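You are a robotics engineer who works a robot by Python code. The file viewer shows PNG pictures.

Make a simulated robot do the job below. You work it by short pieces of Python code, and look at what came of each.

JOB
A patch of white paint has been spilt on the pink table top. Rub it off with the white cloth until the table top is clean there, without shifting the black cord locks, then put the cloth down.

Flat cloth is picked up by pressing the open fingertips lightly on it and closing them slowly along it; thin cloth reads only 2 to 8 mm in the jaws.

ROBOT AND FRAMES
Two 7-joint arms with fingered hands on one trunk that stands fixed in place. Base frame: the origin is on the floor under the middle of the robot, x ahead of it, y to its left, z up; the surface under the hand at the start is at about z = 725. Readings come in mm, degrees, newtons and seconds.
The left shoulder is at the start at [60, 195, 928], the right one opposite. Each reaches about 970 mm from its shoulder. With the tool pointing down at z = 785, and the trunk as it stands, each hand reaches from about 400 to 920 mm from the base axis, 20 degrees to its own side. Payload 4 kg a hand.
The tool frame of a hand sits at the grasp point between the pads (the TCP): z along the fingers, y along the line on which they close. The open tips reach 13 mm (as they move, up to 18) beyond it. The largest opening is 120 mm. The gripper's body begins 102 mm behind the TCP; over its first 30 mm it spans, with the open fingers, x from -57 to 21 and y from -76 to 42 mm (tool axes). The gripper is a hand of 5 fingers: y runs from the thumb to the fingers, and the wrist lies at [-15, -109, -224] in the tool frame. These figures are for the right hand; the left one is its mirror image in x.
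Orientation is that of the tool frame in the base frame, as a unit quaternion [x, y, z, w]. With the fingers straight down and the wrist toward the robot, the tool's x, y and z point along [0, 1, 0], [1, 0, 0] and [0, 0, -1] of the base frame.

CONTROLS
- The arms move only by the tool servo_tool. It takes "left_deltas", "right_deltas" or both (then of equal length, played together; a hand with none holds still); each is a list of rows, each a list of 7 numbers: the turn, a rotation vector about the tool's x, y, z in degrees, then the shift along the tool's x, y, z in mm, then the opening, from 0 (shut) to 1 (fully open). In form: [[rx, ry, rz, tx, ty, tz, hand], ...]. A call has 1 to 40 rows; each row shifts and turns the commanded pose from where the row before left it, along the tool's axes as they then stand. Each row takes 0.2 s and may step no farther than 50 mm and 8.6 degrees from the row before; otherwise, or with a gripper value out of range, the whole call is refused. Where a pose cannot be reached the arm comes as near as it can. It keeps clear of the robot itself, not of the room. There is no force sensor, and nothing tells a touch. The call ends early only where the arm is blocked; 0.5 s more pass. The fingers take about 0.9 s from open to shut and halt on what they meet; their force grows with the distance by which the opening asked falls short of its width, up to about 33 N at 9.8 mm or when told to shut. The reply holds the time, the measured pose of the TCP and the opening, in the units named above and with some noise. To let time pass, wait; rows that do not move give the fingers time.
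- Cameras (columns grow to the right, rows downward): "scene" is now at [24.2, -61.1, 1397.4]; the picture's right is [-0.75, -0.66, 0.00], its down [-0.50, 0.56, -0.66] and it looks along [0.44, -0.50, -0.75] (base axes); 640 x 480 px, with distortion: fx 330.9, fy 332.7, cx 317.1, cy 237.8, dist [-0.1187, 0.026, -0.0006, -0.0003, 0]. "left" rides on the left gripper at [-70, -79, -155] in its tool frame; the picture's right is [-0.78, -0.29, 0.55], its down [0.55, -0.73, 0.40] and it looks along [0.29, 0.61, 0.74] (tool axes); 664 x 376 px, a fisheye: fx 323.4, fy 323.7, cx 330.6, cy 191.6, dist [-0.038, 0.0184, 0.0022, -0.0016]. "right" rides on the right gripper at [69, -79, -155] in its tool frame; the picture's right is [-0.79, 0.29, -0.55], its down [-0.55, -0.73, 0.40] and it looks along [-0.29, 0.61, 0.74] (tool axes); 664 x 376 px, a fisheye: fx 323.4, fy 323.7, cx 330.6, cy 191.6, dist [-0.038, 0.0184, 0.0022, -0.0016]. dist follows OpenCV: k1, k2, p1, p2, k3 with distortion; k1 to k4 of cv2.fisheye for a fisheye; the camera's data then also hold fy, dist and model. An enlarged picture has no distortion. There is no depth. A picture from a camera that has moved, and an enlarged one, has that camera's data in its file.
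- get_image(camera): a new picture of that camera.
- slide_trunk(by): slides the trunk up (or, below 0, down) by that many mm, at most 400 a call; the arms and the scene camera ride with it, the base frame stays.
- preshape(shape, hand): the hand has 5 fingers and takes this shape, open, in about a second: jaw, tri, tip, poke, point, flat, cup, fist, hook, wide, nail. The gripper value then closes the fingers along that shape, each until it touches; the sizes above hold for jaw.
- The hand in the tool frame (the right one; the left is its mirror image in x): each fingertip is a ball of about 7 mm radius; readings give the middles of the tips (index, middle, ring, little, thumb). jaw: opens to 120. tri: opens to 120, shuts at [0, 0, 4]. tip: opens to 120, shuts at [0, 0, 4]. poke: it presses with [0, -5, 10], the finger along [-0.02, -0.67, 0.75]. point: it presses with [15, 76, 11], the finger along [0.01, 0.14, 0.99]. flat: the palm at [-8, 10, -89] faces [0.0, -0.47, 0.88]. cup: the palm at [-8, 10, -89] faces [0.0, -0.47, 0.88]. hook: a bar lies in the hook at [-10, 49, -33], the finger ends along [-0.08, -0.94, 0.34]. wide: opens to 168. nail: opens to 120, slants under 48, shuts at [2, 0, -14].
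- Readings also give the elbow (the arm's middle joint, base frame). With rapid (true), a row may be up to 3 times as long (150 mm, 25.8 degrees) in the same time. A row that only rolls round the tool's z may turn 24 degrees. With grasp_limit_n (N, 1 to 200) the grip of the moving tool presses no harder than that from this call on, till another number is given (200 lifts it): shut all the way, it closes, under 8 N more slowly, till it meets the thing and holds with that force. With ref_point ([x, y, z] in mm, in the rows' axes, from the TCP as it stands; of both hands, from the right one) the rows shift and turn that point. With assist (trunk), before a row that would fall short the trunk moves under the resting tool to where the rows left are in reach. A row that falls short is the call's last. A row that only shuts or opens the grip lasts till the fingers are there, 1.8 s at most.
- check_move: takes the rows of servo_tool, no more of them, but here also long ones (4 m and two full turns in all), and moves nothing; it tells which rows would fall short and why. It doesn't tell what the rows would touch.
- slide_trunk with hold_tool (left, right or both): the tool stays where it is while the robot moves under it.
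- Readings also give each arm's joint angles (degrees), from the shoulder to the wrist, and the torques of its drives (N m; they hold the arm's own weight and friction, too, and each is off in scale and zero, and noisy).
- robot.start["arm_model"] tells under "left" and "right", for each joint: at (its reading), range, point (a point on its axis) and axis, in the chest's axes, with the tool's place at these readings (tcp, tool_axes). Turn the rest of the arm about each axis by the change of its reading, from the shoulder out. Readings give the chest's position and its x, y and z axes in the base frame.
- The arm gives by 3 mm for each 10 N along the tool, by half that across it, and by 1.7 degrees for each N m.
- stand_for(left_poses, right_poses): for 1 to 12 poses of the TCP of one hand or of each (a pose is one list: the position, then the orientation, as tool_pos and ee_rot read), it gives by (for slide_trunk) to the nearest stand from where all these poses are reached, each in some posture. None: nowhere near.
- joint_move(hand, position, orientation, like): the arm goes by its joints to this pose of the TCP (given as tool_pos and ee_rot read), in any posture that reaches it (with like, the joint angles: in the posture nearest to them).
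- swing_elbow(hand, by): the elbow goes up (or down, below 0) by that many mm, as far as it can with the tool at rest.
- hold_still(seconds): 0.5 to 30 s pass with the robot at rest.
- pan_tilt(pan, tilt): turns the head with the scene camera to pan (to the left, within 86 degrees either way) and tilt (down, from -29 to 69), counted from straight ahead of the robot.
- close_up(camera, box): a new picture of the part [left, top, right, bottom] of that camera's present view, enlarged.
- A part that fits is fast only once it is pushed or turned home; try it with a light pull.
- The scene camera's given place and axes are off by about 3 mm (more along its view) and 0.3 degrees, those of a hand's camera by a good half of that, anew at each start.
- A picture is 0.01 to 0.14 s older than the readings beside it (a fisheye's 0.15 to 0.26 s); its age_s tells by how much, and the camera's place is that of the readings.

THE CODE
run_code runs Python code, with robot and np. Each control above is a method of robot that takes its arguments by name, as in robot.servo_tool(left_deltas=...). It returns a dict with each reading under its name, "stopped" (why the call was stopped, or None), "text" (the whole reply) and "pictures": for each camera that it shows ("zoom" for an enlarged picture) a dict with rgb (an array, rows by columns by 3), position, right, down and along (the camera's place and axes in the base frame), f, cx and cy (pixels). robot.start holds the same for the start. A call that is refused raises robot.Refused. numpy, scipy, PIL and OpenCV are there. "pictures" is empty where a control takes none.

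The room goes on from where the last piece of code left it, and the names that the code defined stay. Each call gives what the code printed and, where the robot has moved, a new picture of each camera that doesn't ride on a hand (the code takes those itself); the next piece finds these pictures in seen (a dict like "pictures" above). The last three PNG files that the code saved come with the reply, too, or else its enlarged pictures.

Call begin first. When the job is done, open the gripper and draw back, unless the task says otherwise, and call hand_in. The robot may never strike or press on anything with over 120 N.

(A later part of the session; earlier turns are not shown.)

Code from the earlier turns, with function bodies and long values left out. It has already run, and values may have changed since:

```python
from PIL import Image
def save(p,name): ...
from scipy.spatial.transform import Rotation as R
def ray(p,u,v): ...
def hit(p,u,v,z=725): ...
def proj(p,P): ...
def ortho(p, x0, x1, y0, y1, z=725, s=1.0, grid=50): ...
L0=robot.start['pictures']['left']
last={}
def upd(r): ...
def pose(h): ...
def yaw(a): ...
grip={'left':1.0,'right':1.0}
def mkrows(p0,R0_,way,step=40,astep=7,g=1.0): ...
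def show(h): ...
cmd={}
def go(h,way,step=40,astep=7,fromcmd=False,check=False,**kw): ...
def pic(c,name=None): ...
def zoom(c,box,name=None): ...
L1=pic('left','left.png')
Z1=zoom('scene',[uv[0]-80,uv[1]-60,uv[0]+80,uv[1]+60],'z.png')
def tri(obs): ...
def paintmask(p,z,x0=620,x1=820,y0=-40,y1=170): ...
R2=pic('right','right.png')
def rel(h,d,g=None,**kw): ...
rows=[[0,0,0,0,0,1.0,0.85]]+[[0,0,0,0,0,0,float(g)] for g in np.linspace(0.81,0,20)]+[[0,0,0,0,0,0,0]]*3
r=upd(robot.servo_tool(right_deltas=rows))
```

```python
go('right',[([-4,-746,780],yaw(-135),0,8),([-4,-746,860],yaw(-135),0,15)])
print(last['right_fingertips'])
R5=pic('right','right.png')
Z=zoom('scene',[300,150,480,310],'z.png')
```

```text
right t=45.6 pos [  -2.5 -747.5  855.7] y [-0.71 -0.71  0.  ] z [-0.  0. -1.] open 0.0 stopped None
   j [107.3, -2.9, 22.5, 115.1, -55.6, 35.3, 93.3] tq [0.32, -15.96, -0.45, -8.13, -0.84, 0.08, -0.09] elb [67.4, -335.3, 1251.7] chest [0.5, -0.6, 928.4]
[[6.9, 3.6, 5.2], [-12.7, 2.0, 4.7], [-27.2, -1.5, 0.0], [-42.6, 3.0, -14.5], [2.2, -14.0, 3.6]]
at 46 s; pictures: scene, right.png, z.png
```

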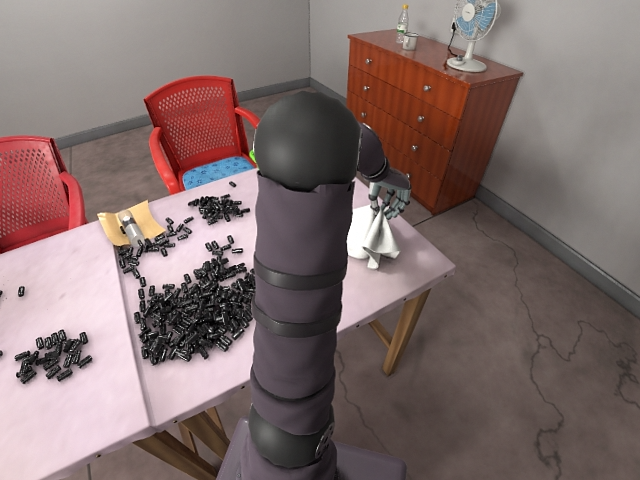

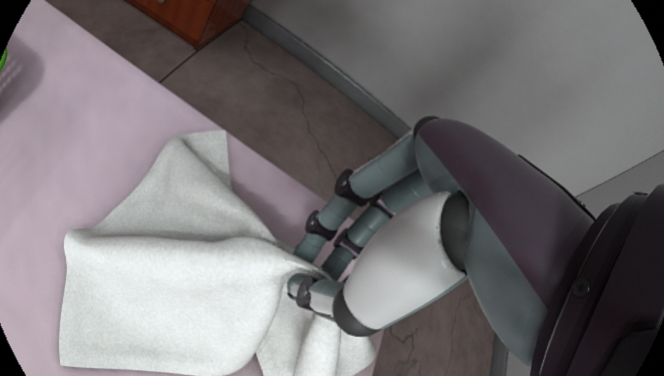

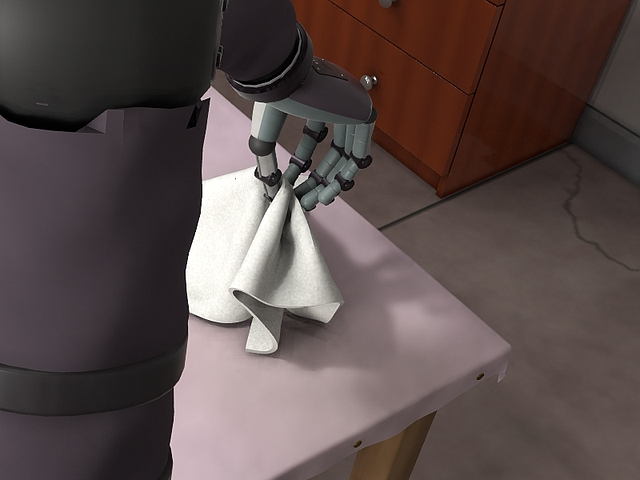

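```python
go('right',[([-4,-746,1000],yaw(-135),0,15),([20,-740,1090],yaw(-120),0,15)])
print(last['right_fingertips'])
R6=pic('right','right.png')
Z=zoom('scene',[280,90,500,310],'z.png')
path=[([250,-700,1090],yaw(-70)),([500,-480,1090],yaw(-35)),([660,-200,1090],yaw(-5)),([720,100,1090],yaw(10))]
go('right',path,check=True,step=150,astep=25)
go('left',[([600,440,980],yaw(-70))],check=True)
```

```text
right t=50.1 pos [  18.4 -740.2 1094. ] y [-0.51 -0.86  0.  ] z [ 0.01 -0.   -1.  ] open 0.0 stopped None
   j [99.2, -13.1, 15.2, 86.1, -23.6, 57.8, 44.8] tq [0.0, -14.17, -0.45, -9.62, -1.33, -0.7, -0.07] elb [72.9, -276.7, 1271.0] chest [0.6, -0.5, 929.0]
[[6.9, 3.6, 5.2], [-9.3, 1.3, 5.8], [-27.2, -1.5, 0.0], [-42.6, 3.0, -14.5], [3.6, -15.0, 5.4]]
every row is in reach
right fingertips at the last pose, as now bent (base frame): [[718.0, 113.0, 1081.0], [718.0, 95.0, 1082.0], [719.0, 79.0, 1088.0], [725.0, 64.0, 1103.0], [700.0, 107.0, 1083.0]]
every row is in reach
left fingertips at the last pose, as now bent (base frame): [[619.0, 377.0, 974.0], [635.0, 383.0, 974.0], [651.0, 388.0, 979.0], [666.0, 392.0, 997.0], [579.0, 505.0, 976.0]]
at 51 s; pictures: scene, right.png, z.png
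```

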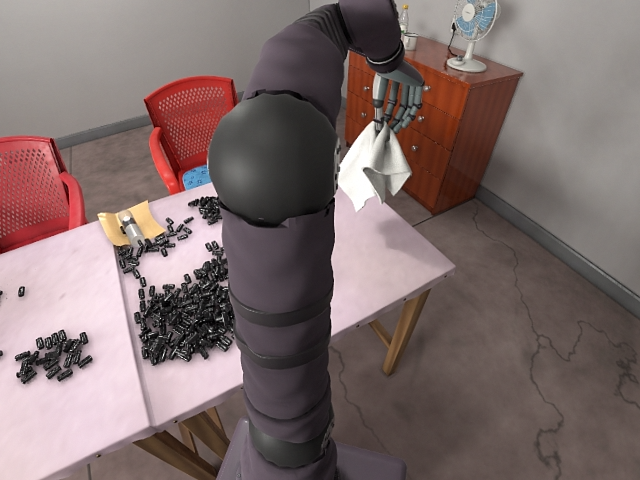

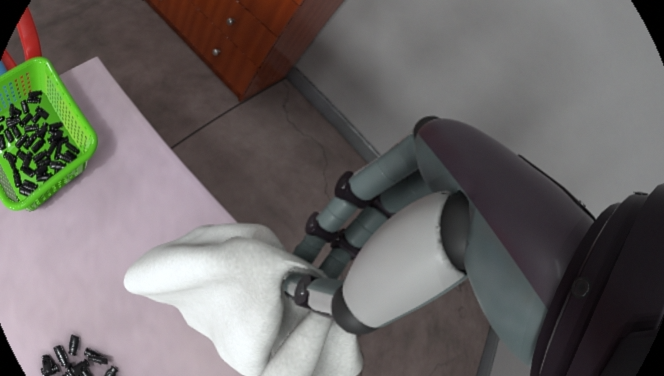

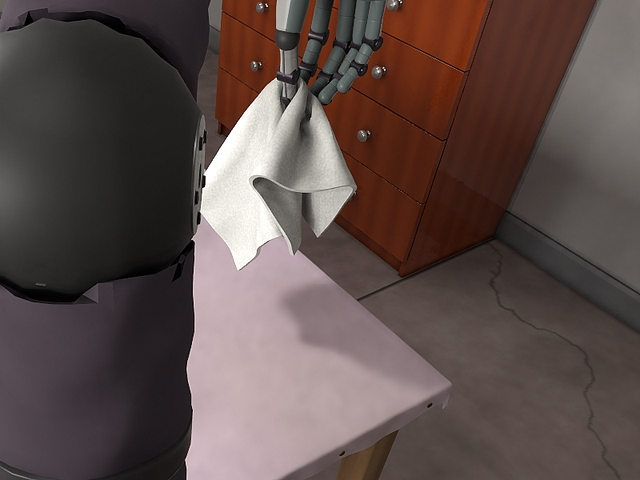

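```python
go('left',[([600,440,980],yaw(-70))])
upd(robot.pan_tilt(pan=0,tilt=48))
L2=pic('left','left.png')
Sref=pic('scene')
Zref=zoom('scene',[240,120,450,278])
for z in [725,730,735,740,745]:
    print(z,[paintmask(p,z)[1] for p in (L0,L1,L2,Z1)])
go('right',path[:3],step=25,astep=4)
print(last['right_fingertips'])
R7=pic('right','right.png')
```

```text
left t=54.2 pos [602.6 443.7 977. ] y [ 0.34 -0.94  0.  ] z [ 0. -0. -1.] open 119.7 stopped None
   j [-130.1, -42.4, -105.7, 50.6, -28.5, 96.2, -67.0] tq [-7.19, 23.6, 8.29, -4.02, -0.12, -0.28, -0.01] elb [246.8, 438.0, 1110.0] chest [-0.1, 0.7, 927.8]
725 [array([722.68,  69.53]), array([727.15,  52.69]), array([723.92,  41.79]), array([724.3 ,  66.47])]
730 [array([720.52,  67.49]), array([723.83,  55.32]), array([721.33,  47.3 ]), array([719.27,  65.95])]
735 [array([718.37,  65.48]), array([720.49,  57.99]), array([718.71,  52.81]), array([714.28,  65.48])]
740 [array([716.18,  63.41]), array([717.16,  60.63]), array([716.1 ,  58.36]), array([709.26,  64.98])]
745 [array([714.01,  61.39]), array([713.83,  63.27]), array([713.49,  63.81]), array([704.25,  64.48])]
right t=65.5 pos [ 655.5 -197.7 1089.9] y [ 1.   -0.08  0.  ] z [ 0.  0. -1.] open 0.0 stopped None
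   j [30.2, 27.3, 70.9, 83.7, -67.1, 72.9, 45.6] tq [-5.03, -17.23, 7.39, -6.19, -1.37, -0.73, 0.01] elb [224.5, -351.2, 1197.9] chest [1.7, 1.5, 928.9]
[[7.2, 5.0, 6.0], [-10.8, -6.4, 1.7], [-27.2, -1.5, 0.0], [-42.6, 3.0, -14.5], [11.3, -12.8, 4.9]]
at 66 s; pictures: scene, left.png, right.png
```

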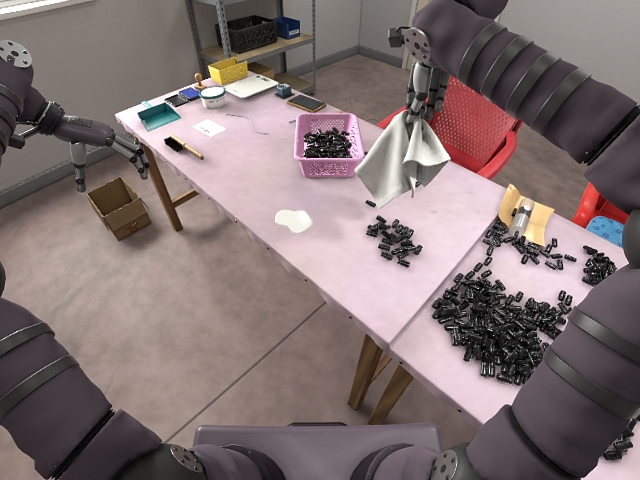

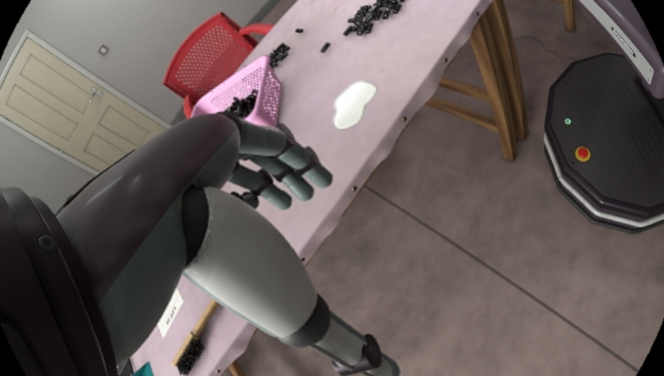

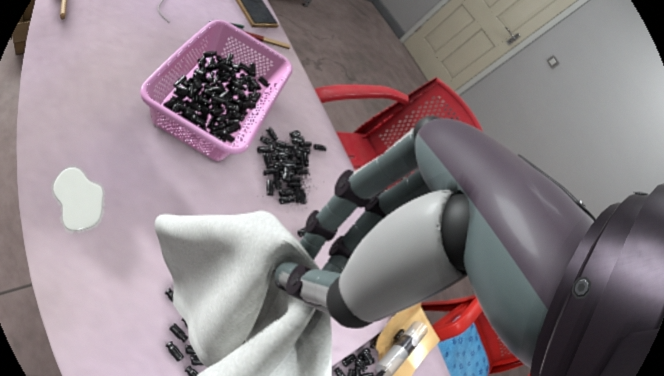

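```python
go('right',[([720,0,1080],yaw(5)),([745,140,1040],yaw(10))],step=25,astep=4)
print(last['right_fingertips'])
R8=pic('right','right.png');L3=pic('left','left.png')
uv=proj(Sref,[745,140,930])[0]
Z=zoom('scene',[uv[0]-110,uv[1]-90,uv[0]+110,uv[1]+110],'z.png')
```

```text
right t=70.9 pos [ 738.9  119.5 1046.4] y [ 0.99  0.16 -0.  ] z [ 0. -0. -1.] open 0.0 stopped None
   j [-27.1, 67.9, 60.3, 24.6, -89.6, 82.2, 32.5] tq [-7.54, -24.64, 2.81, -1.55, -1.33, -0.87, 0.0] elb [343.0, -63.4, 1100.5] chest [2.5, 1.2, 927.2]
[[7.9, 5.5, 7.9], [-9.9, -8.1, 1.1], [-27.2, -1.5, 0.0], [-42.6, 3.0, -14.5], [12.2, -11.4, 4.7]]
at 73 s; pictures: scene, right.png, left.png, z.png
```

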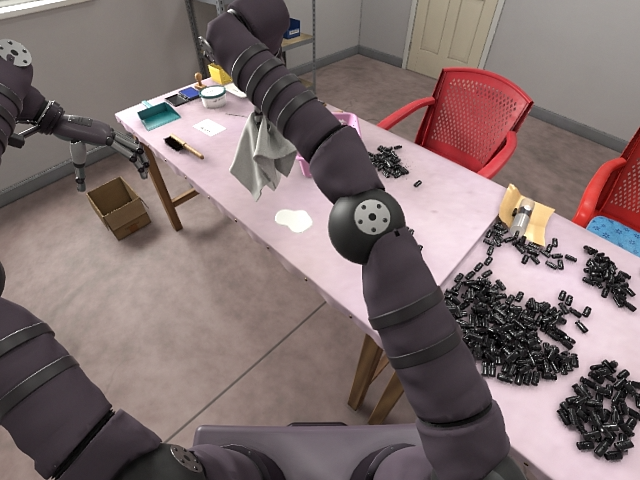

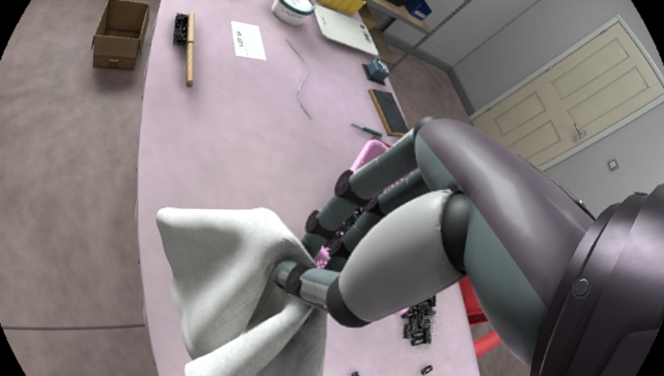

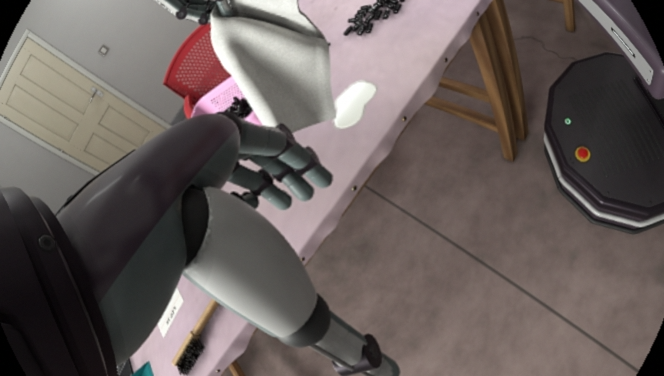

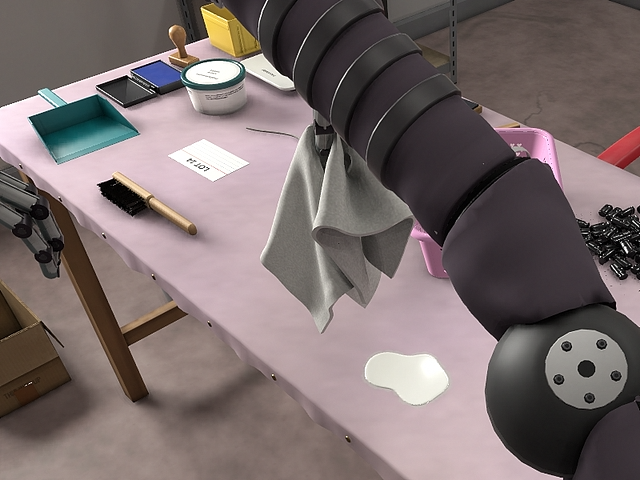

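```python
w=[([745,135,990],yaw(15)),([745,135,930],yaw(15)),([735,115,860],yaw(15))]
go('right',w+[([725,90,760],yaw(15)),([780,140,755],yaw(15)),([660,140,755],yaw(15)),([660,0,755],yaw(15))],check=True)
go('right',w,step=15)
print(last['right_fingertips'])
R9=pic('right','right.png');L4=pic('left','left.png')
Z=zoom('scene',[190,110,430,290],'z.png')
```

```text
every row is in reach
right fingertips at the last pose, as now bent (base frame): [[662.0, 6.0, 748.0], [654.0, -14.0, 754.0], [665.0, -28.0, 755.0], [673.0, -43.0, 770.0], [644.0, 7.0, 750.0]]
right t=76.3 pos [733.8 113.4 861.1] y [0.96 0.26 0.  ] z [ 0.  0. -1.] open 0.0 stopped None
   j [0.2, 65.5, 57.9, 75.0, -95.3, 63.0, 56.0] tq [-7.48, -23.62, 9.07, -3.56, -1.53, -0.64, -0.01] elb [386.5, -208.9, 1059.1] chest [2.6, 0.8, 926.9]
[[7.9, 5.5, 7.9], [-9.9, -8.1, 1.1], [-27.2, -1.5, 0.0], [-42.6, 3.0, -14.5], [11.9, -11.3, 4.4]]
at 78 s; pictures: scene, right.png, left.png, z.png
```

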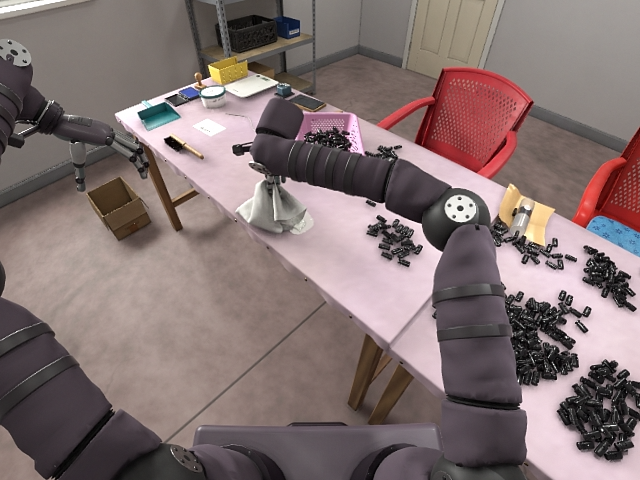

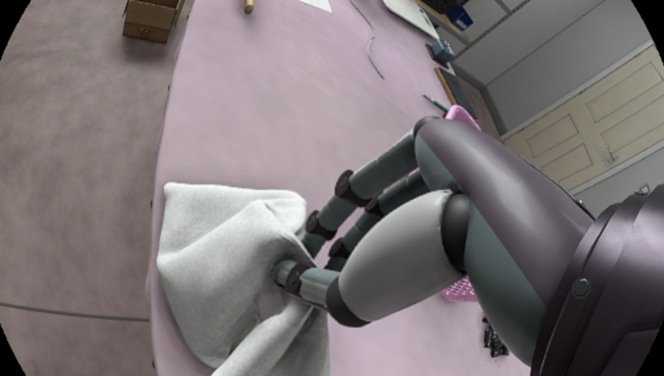

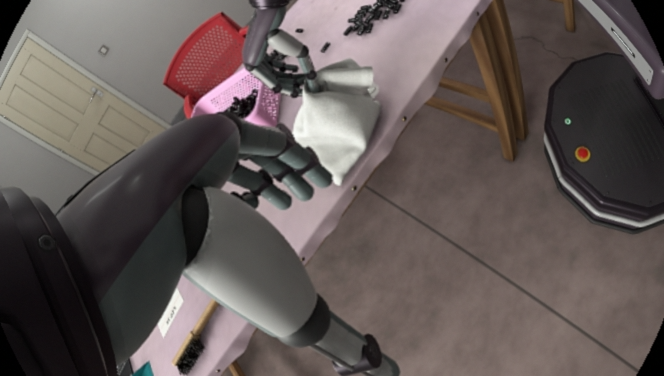

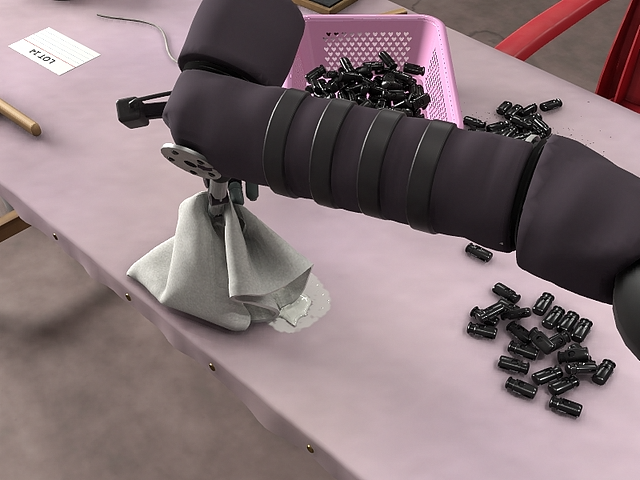

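```python
go('right',[([720,85,795],yaw(15))],step=12)
for i in range(9):
    r=rel('right',[0,0,-3])
    print(r['right_tool_pos'],r['right_joint torques'],r['right_fingertips'][0],r['right_fingertips'][4],r['stopped'])
    if r['right_joint torques'][1]>-19: break
R9=pic('right','right.png');L4=pic('left','left.png')
Z=zoom('scene',[190,110,430,290],'z.png')
```

```text
right t=83.8 pos [720.6  82.6 794.2] y [0.97 0.26 0.  ] z [ 0.  0. -1.] open 0.0 stopped None
   j [7.5, 65.2, 54.6, 86.7, -101.9, 57.5, 64.5] tq [-7.21, -21.71, 9.6, -3.33, -1.46, -0.47, 0.0] elb [390.7, -250.3, 1043.0] chest [2.5, 0.7, 927.2]
[719.6, 83.8, 791.5] [-7.31, -21.39, 9.49, -3.26, -1.47, -0.48, -0.01] [7.9, 5.5, 7.9] [11.9, -11.3, 4.4] None
[720.4, 83.7, 787.9] [-7.25, -21.83, 9.57, -3.26, -1.38, -0.45, -0.05] [7.9, 5.5, 7.9] [11.9, -11.3, 4.4] None
[718.8, 83.1, 785.1] [-7.26, -21.35, 9.49, -3.27, -1.46, -0.47, -0.01] [7.9, 5.5, 7.9] [11.9, -11.3, 4.4] None
[720.3, 82.9, 781.9] [-7.19, -21.21, 9.35, -3.23, -1.42, -0.45, -0.02] [7.9, 5.5, 7.9] [11.9, -11.3, 4.4] None
[720.2, 85.2, 779.5] [-7.07, -21.2, 9.31, -3.06, -1.4, -0.43, 0.0] [7.9, 5.5, 7.9] [11.9, -11.3, 4.4] None
[719.3, 84.1, 777.9] [-7.17, -20.92, 9.13, -3.05, -1.38, -0.41, -0.02] [7.9, 5.5, 7.9] [11.9, -11.3, 4.4] None
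[719.6, 84.0, 773.9] [-6.78, -20.63, 9.33, -2.86, -1.32, -0.2, -0.01] [7.9, 5.5, 7.9] [11.9, -11.3, 4.4] None
[720.8, 83.3, 772.6] [-6.65, -19.8, 8.38, -2.76, -1.14, -0.28, -0.06] [7.9, 5.5, 7.9] [11.9, -11.3, 4.4] None
[718.7, 84.5, 771.1] [-6.47, -18.84, 7.64, -2.55, -0.97, -0.2, -0.07] [7.9, 5.5, 7.9] [11.9, -11.3, 4.4] None
at 93 s; pictures: scene, right.png, left.png, z.png
```

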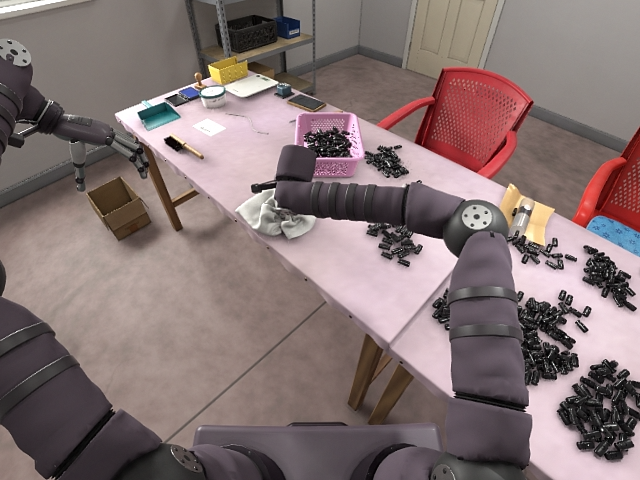

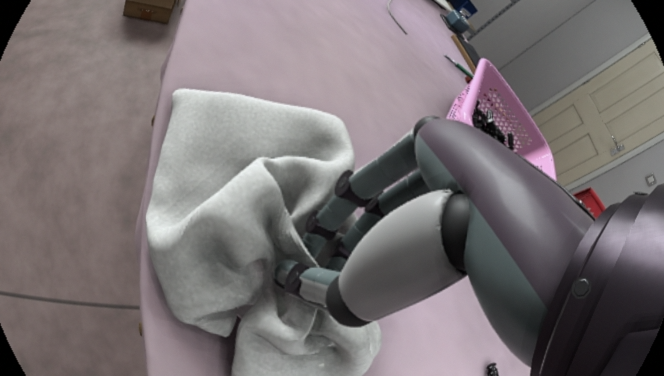

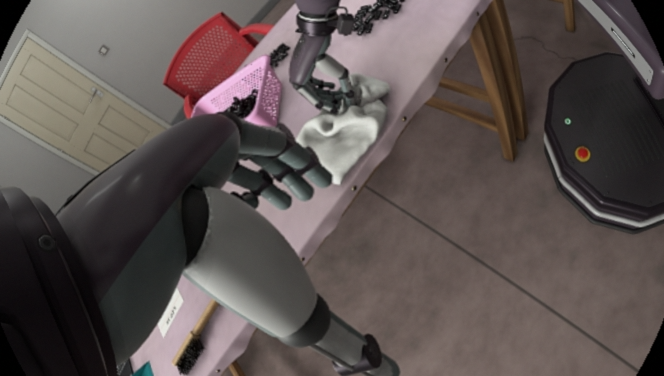

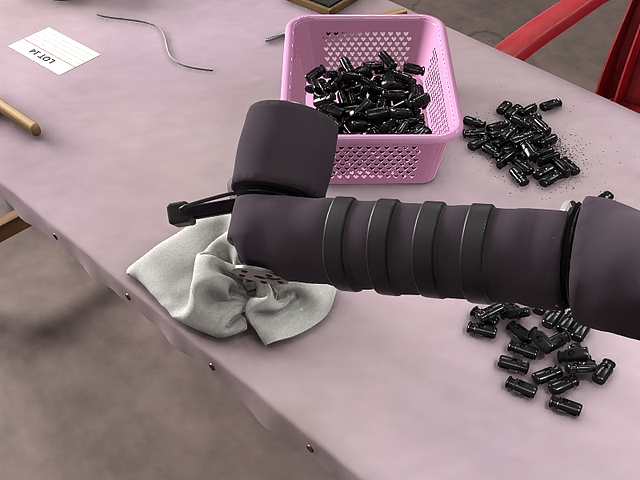

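```python
AM=robot.start['arm_model']['right']
def jac(q):
    pts=np.array(AM['point'],float);ax=np.array(AM['axis'],float);tcp=np.array(AM['tcp'],float)
    for i in range(7):
        Rr=R.from_rotvec(ax[i]/np.linalg.norm(ax[i])*np.radians(q[i]-AM['at'][i]))
        for j in range(i+1,7):
            pts[j]=pts[i]+Rr.apply(pts[j]-pts[i]);ax[j]=Rr.apply(ax[j])
        tcp=pts[i]+Rr.apply(tcp-pts[i])
    return np.array([np.cross(ax[i],(tcp-pts[i])/1000) for i in range(7)]),tcp
J,t=jac(last['right_joint angles']);print(J,t+last['chest position'])
tq0=np.array([-7.25,-21.4,9.5,-3.2,-1.42,-0.45,-0.02])
def force():
    J,t=jac(last['right_joint angles'])
    return np.linalg.lstsq(J,-(np.array(last['right_joint torques'])-tq0),rcond=None)[0]
print(force())
cmd['right']=(np.array([720,85,768.]),yaw(15))
Y=yaw(15)
go('right',[([720,85,765],Y),([715,30,765],Y),([715,110,765],Y),([715,60,765],Y)],step=10,fromcmd=True)
print(force(),last['right_fingertips'])
R9=pic('right','right.png');L4=pic('left','left.png')
Z=zoom('scene',[190,110,430,290],'z.png')
```

```text
[[ 0.21 -0.62 -0.22]
 [-0.24  0.24 -0.57]
 [-0.05  0.35  0.42]
 [-0.39  0.24 -0.19]
 [-0.16  0.04 -0.13]
 [-0.02 -0.24 -0.06]
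 [-0.    0.05  0.01]] [720.19  83.95 772.85]
[-0.69 -0.46  4.56]
right t=97.4 pos [714.3  63.3 767.6] y [0.97 0.26 0.  ] z [-0.    0.01 -1.  ] open 0.0 stopped None
   j [11.5, 65.2, 53.6, 91.4, -105.5, 55.1, 67.4] tq [-4.0, -19.73, 6.78, -2.71, -0.72, 0.7, -0.33] elb [387.1, -270.9, 1034.3] chest [2.5, 1.2, 928.6]
[1.85 4.05 3.83] [[7.3, 5.6, 6.9], [-10.0, -7.7, 0.1], [-27.2, -1.5, 0.0], [-42.6, 3.0, -14.5], [11.9, -11.3, 4.4]]
at 100 s; pictures: scene, right.png, left.png, z.png
```

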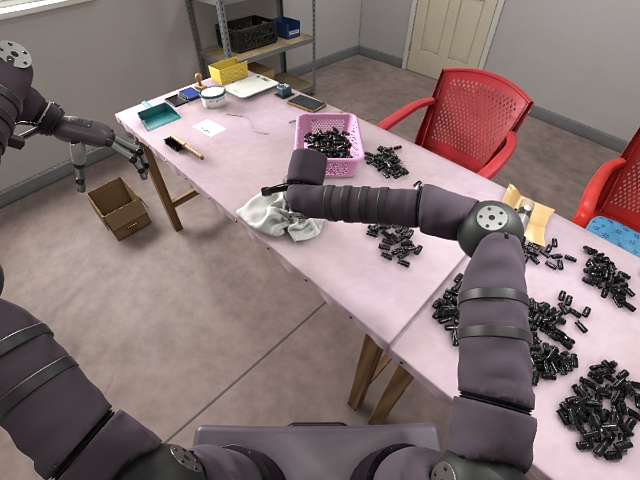

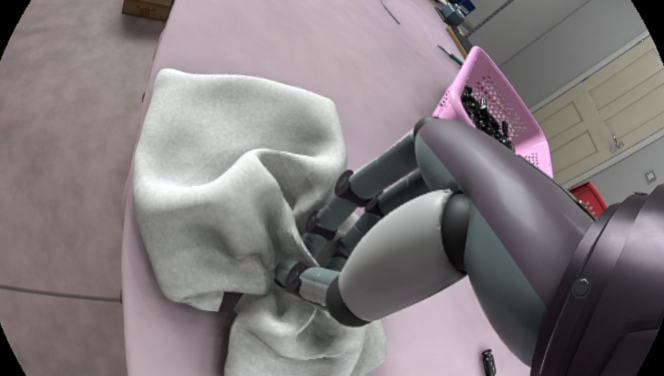

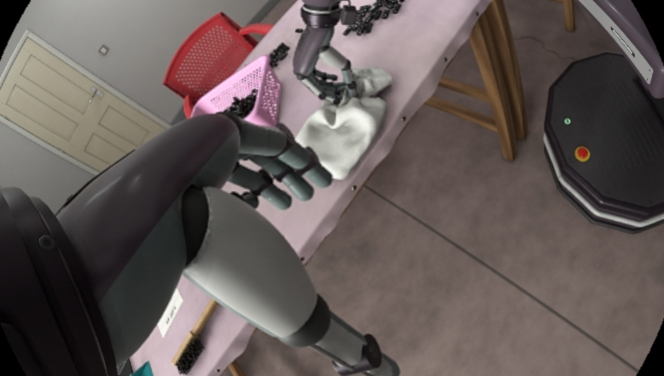

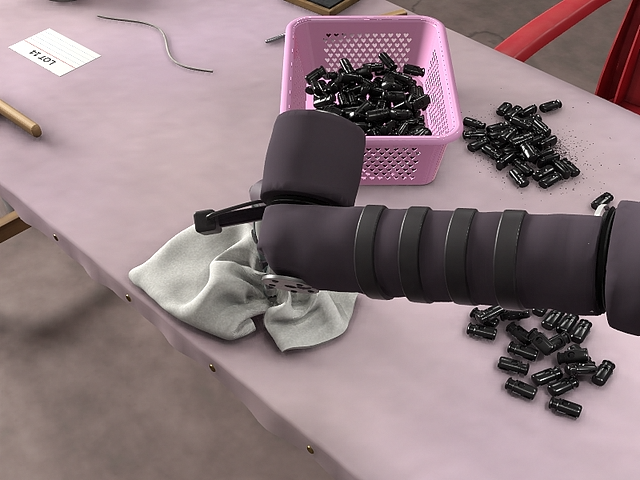

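```python
def raster(xs,y0,y1,z,step=16):
    for k,x in enumerate(xs):
        a,b=(y0,y1) if k%2==0 else (y1,y0)
        p,Rr=cmd['right']
        rows,p1,R1,g=mkrows(p,Rr,[([x,a,z],Y),([x,b,z],Y)],step,7,0.0)
        r=upd(robot.servo_tool(right_deltas=rows));cmd['right']=(p1,R1)
        print(p1,r['right_tool_pos'],force(),r['right_fingertips'][0],r['right_fingertips'][4],r['stopped'])
        if r['stopped']: break
raster([670,685,700,715,730,745,760],5,115,763)
R9=pic('right','right.png')
go('right',[([760,115,800],Y),([790,170,860],Y)],step=12,fromcmd=True)
L4=pic('left','left.png')
Z=zoom('scene',[220,160,380,280],'z.png')
```

```text
[670. 115. 763.] [669.4, 112.3, 765.9] [-2.15 -6.19  9.33] [7.2, 6.4, 6.6] [11.9, -11.3, 4.4] None
[685.   5. 763.] [684.3, 7.4, 766.6] [-0.55  2.48  7.1 ] [7.2, 6.4, 6.6] [12.0, -9.8, 4.3] None
[700. 115. 763.] [700.3, 112.8, 765.1] [-1.54 -5.15  7.9 ] [7.2, 6.4, 6.6] [12.0, -9.8, 4.3] None
[715.   5. 763.] [714.5, 7.8, 764.4] [1.11 3.65 6.27] [7.2, 6.4, 6.6] [12.0, -9.8, 4.3] None
[730. 115. 763.] [731.5, 112.9, 766.6] [-0.09 -3.6   5.22] [7.2, 6.4, 6.6] [12.0, -9.8, 4.3] None
[745.   5. 763.] [745.2, 8.7, 766.5] [1.52 4.18 4.03] [7.2, 6.4, 6.6] [12.0, -9.8, 4.3] None
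[760. 115. 763.] [762.7, 113.4, 764.7] [ 0.85 -3.27  4.86] [7.2, 6.4, 6.6] [12.0, -9.8, 4.3] None
right t=123.4 pos [790.1 171.4 859. ] y [0.97 0.26 0.  ] z [ 0.  0. -1.] open 0.0 stopped None
   j [-23.5, 82.7, 56.5, 24.9, -89.7, 65.2, 32.3] tq [-8.47, -26.92, 3.49, -2.8, -1.28, -0.72, -0.07] elb [368.6, -45.1, 1005.0] chest [2.3, 2.1, 924.1]
at 125 s; pictures: scene, right.png, left.png, z.png
```

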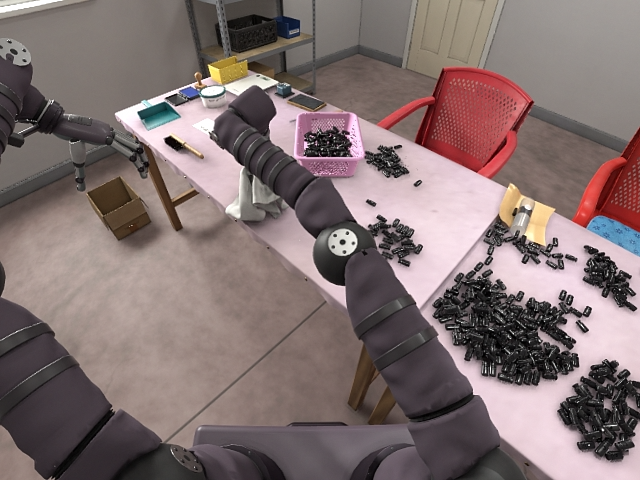

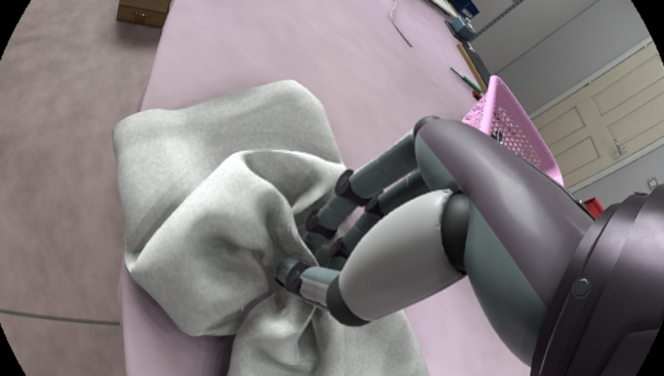

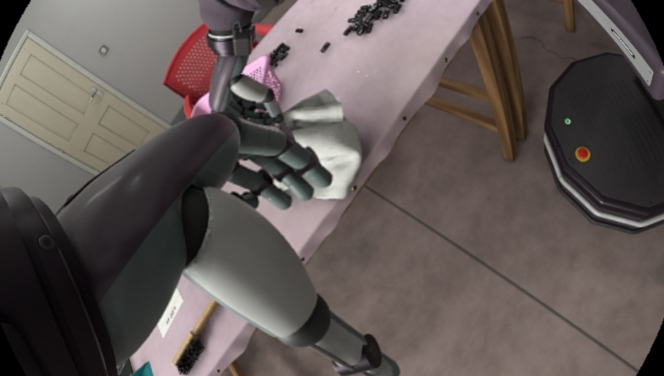

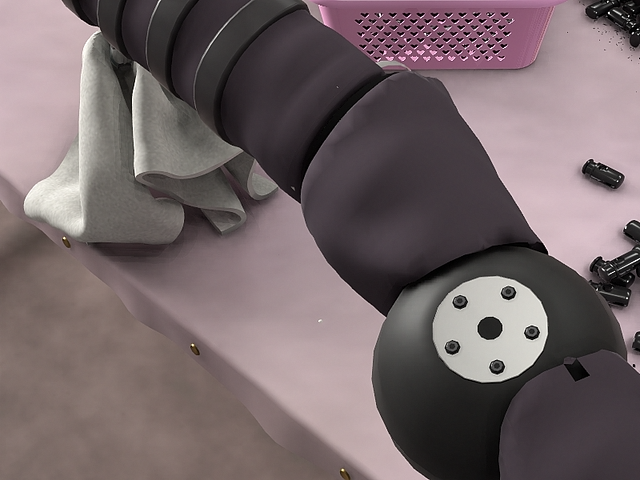

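```python
print(hit(Z,320,320,742))
ZL=zoom('left',[300,30,430,130],'zl.png')
r=upd(robot.swing_elbow(hand='right',by=150));show('right')
Z=zoom('scene',[240,175,350,260],'z.png')
Image.fromarray(ortho(ZL,560,860,-130,200,z=742,s=2.5)).save('o.png')
```

```text
[630.43  46.86 742.  ]
right t=125.5 pos [790.2 171.2 858.9] y [0.97 0.26 0.  ] z [ 0.  0. -1.] open 0.0 stopped None
   j [-23.5, 82.7, 56.5, 24.9, -89.7, 65.2, 32.3] tq [-8.17, -27.33, 3.42, -2.49, -1.32, -0.8, -0.02] elb [368.6, -45.1, 1005.0] chest [2.3, 2.1, 924.1]
at 125 s; pictures: scene, zl.png, z.png, o.png
```

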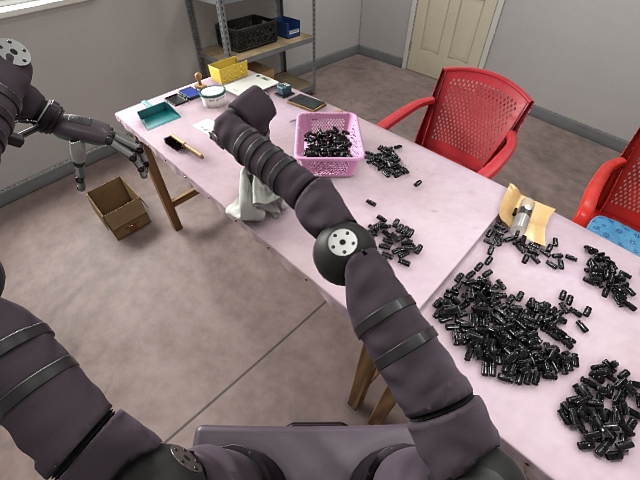

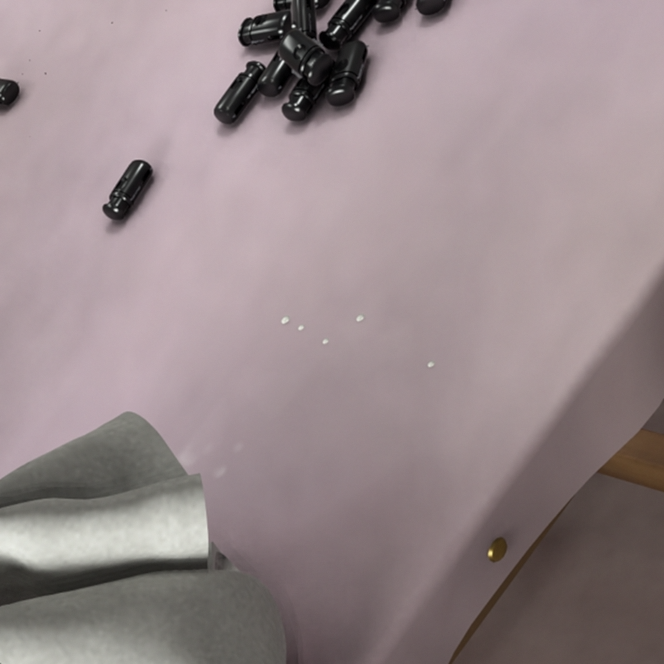

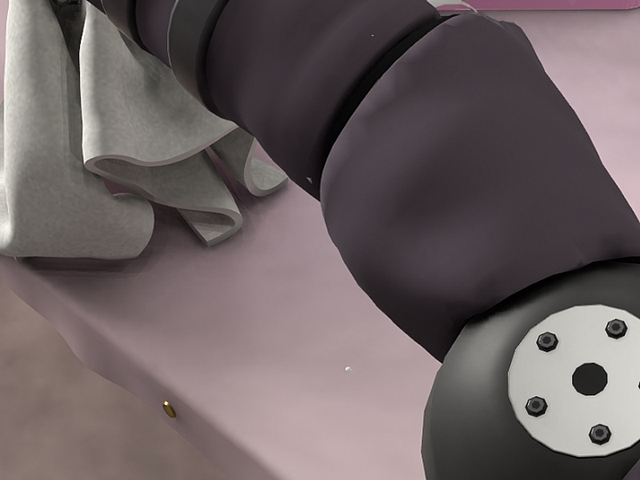

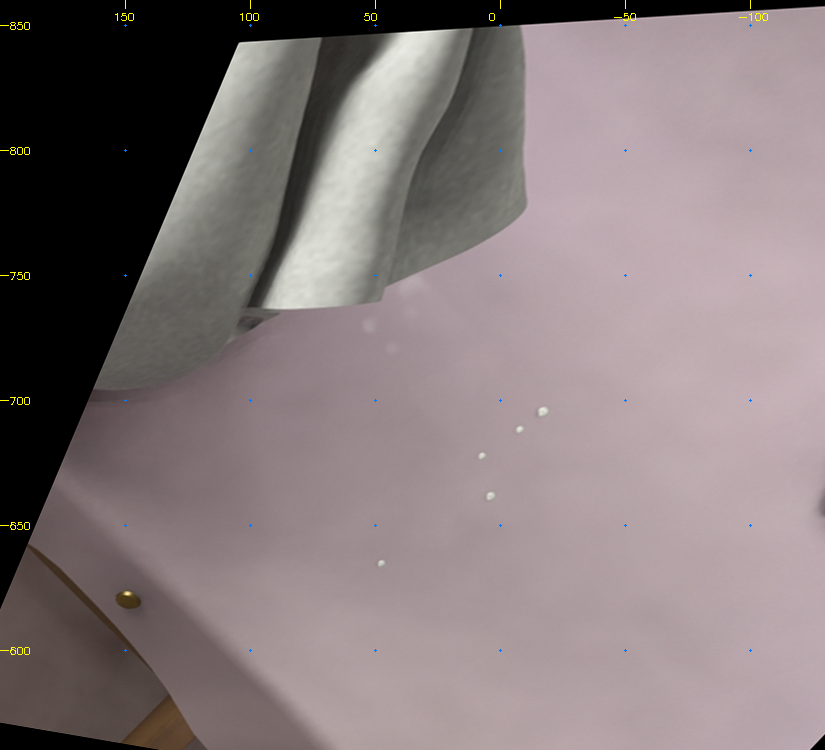

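```python
go('right',[([765,140,930],Y),([730,105,1030],Y)],step=15)
print(last['right_fingertips'])
Z=zoom('scene',[240,175,350,260],'z.png')
ZL=zoom('left',[295,45,415,165],'zl.png')
Image.fromarray(np.hstack([ortho(p,590,840,-70,180,z=742,s=2.5) for p in (Z,ZL)])).save('o.png')
```

```text
right t=129.4 pos [ 730.   104.6 1030.1] y [ 0.97  0.26 -0.  ] z [-0. -0. -1.] open 0.0 stopped None
   j [-13.8, 60.3, 60.9, 49.7, -84.0, 77.0, 38.3] tq [-7.54, -23.4, 5.97, -3.53, -1.47, -0.83, 0.01] elb [357.6, -147.1, 1112.5] chest [3.0, 0.6, 927.9]
[[7.5, 7.1, 7.0], [-10.2, -7.9, 0.7], [-27.2, -1.5, 0.0], [-42.6, 3.0, -14.5], [12.0, -9.8, 4.3]]
at 131 s; pictures: scene, z.png, zl.png, o.png
```

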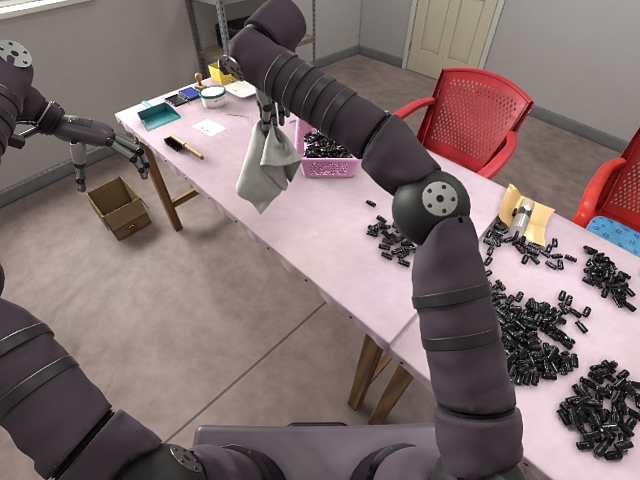

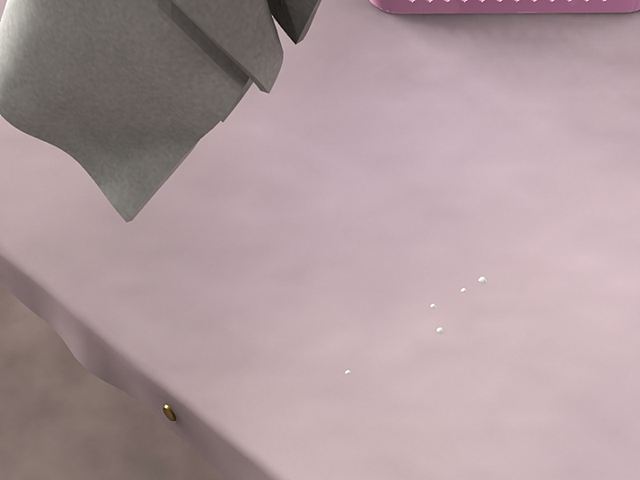

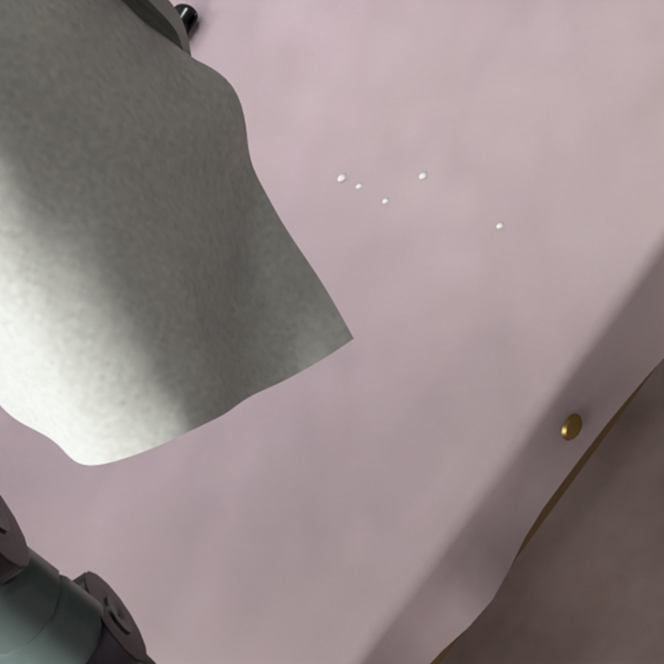

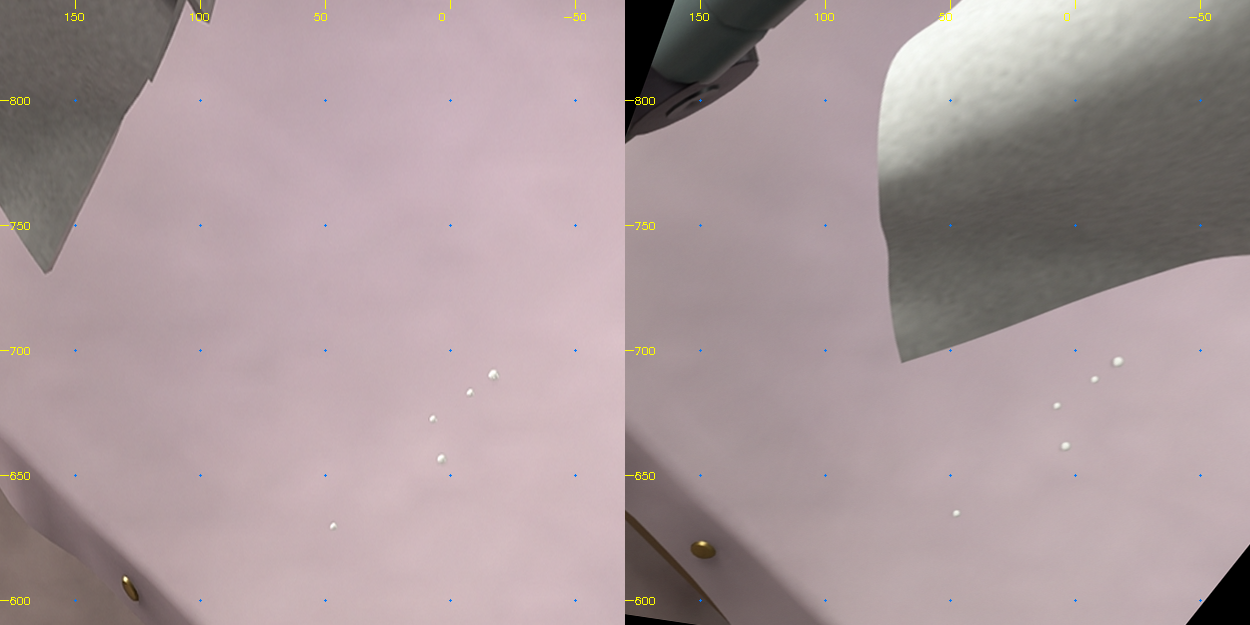

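```python
go('right',[([705,85,990],Y),([700,80,930],Y),([692,60,860],Y),([682,40,790],Y)],step=12)
tq0=np.array(last['right_joint torques'])
for i in range(12):
    r=rel('right',[0,0,-3]);cmd['right']=(cmd['right'][0]+[0,0,-3],Y)
    f=force();print(cmd['right'][0],r['right_tool_pos'],f)
    if f[2]>4: break
R9=pic('right','right.png')
ZL=zoom('left',[280,10,440,170],'zl.png')
Z=zoom('scene',[220,160,420,310],'z.png')
```

```text
right t=136.7 pos [684.3  40.  789.9] y [0.96 0.26 0.  ] z [ 0. -0. -1.] open 0.0 stopped None
   j [14.8, 57.7, 53.9, 100.3, -103.1, 54.0, 69.9] tq [-7.12, -19.33, 9.18, -4.21, -1.23, -0.26, -0.1] elb [367.5, -300.4, 1071.2] chest [1.2, 1.0, 928.6]
[682.  40. 787.] [684.0, 39.7, 786.8] [ 1.3   1.16 -0.07]
[682.  40. 784.] [682.4, 39.3, 785.3] [1.4  1.26 0.2 ]
[682.  40. 781.] [683.8, 39.5, 782.4] [1.64 1.84 0.4 ]
[682.  40. 778.] [683.6, 39.4, 780.5] [1.01 1.24 1.96]
[682.  40. 775.] [683.6, 39.1, 777.6] [1.35 1.61 2.79]
[682.  40. 772.] [683.9, 40.5, 774.5] [0.66 0.85 4.14]
at 140 s; pictures: scene, right.png, zl.png, z.png
```

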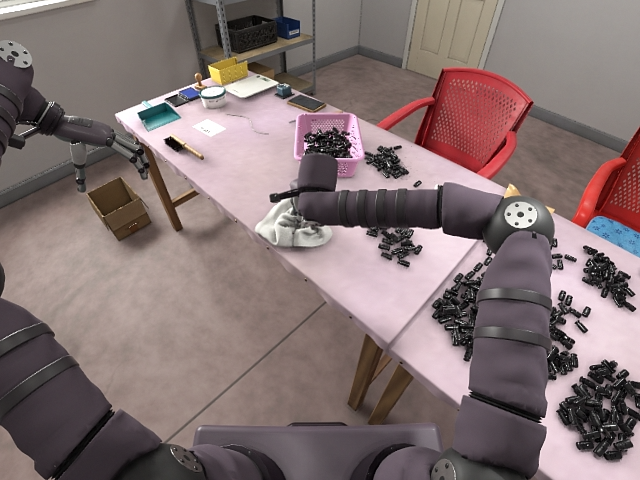

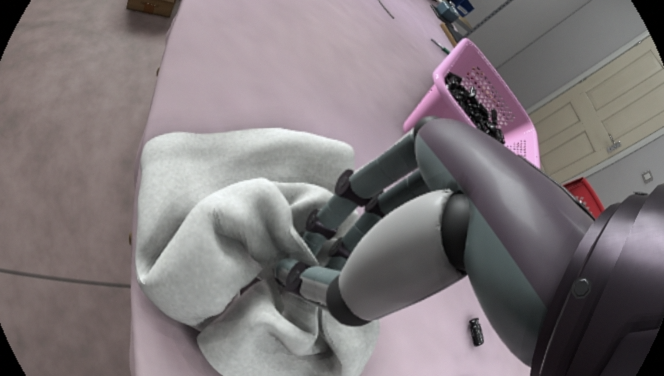

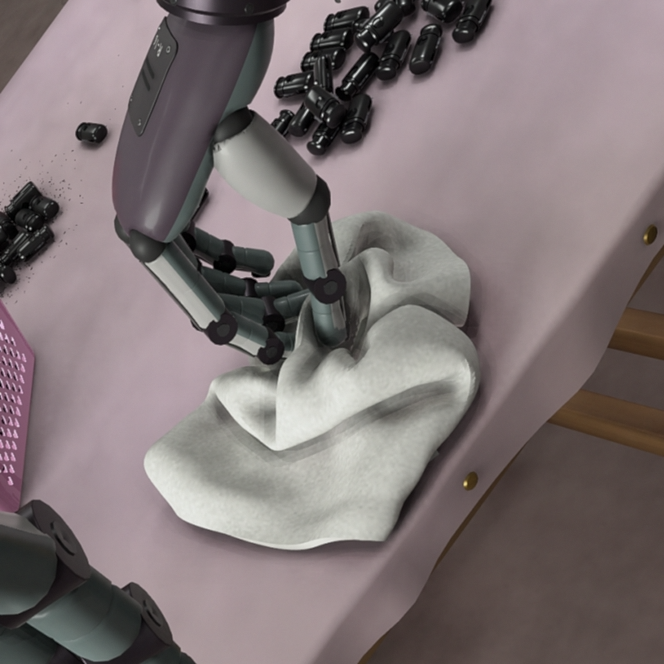

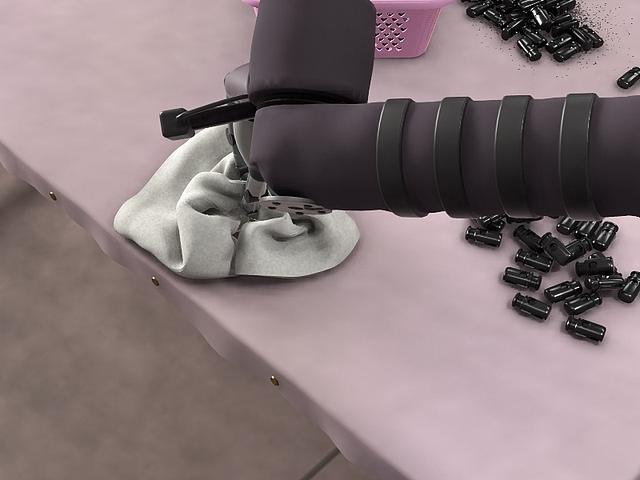

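```python
print(hit(Z,360,238,748),hit(Z,465,236,748))
z=771
go('right',[([640,55,z],Y),([635,25,z],Y),([660,25,z],Y),([655,-5,z],Y),([680,5,z],Y),([695,-20,z],Y)],step=10,fromcmd=True)
print(force())
Z=zoom('scene',[220,160,420,310],'z0.png')
go('right',[([705,15,z],Y),([670,20,z],Y),([680,70,z],Y),([710,25,z],Y),([715,100,z],Y),([740,35,z],Y),([745,100,z],Y)],step=12,fromcmd=True)
print(force(),last['right_fingertips'])
go('right',[([745,105,850],Y),([740,110,950],Y),([730,105,1030],Y)],step=12,fromcmd=True)
Z=zoom('scene',[240,175,370,272],'z.png')
ZL=zoom('left',[295,25,435,165],'zl.png')
```

```text
[647.45 -41.94 748.  ] [ 649.76 -131.14  748.  ]
right t=144.9 pos [695.1 -19.8 770.9] y [0.96 0.26 0.  ] z [ 0.  0. -1.] open 0.0 stopped None
   j [21.9, 56.1, 53.5, 102.1, -103.7, 49.5, 66.1] tq [-5.44, -19.84, 8.4, -4.33, -1.16, -0.03, -0.18] elb [354.0, -337.0, 1065.4] chest [2.1, 0.8, 926.5]
[ 1.03  2.55 -0.11]
right t=152.5 pos [746.9 100.3 772.8] y [ 0.96  0.26 -0.  ] z [ 0. -0. -1.] open 0.0 stopped None
   j [2.7, 69.4, 50.5, 77.8, -100.6, 54.7, 61.1] tq [-8.34, -22.52, 8.96, -3.27, -1.34, -0.59, 0.03] elb [400.9, -216.9, 1028.0] chest [2.3, 1.3, 929.1]
[ 5.29  2.64 -4.9 ] [[6.1, 6.3, 6.9], [-10.8, -8.5, 0.9], [-27.2, -1.5, 0.0], [-42.6, 3.0, -14.5], [12.0, -9.8, 4.3]]
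right t=157.8 pos [ 731.9  104.9 1030.9] y [0.96 0.26 0.  ] z [ 0. -0. -1.] open 0.0 stopped None
   j [-14.0, 60.4, 60.5, 49.1, -83.6, 76.6, 37.6] tq [-7.84, -23.24, 5.84, -3.57, -1.34, -0.67, -0.06] elb [359.1, -149.6, 1113.0] chest [2.3, 1.4, 929.4]
at 159 s; pictures: scene, z0.png, z.png, zl.png
```

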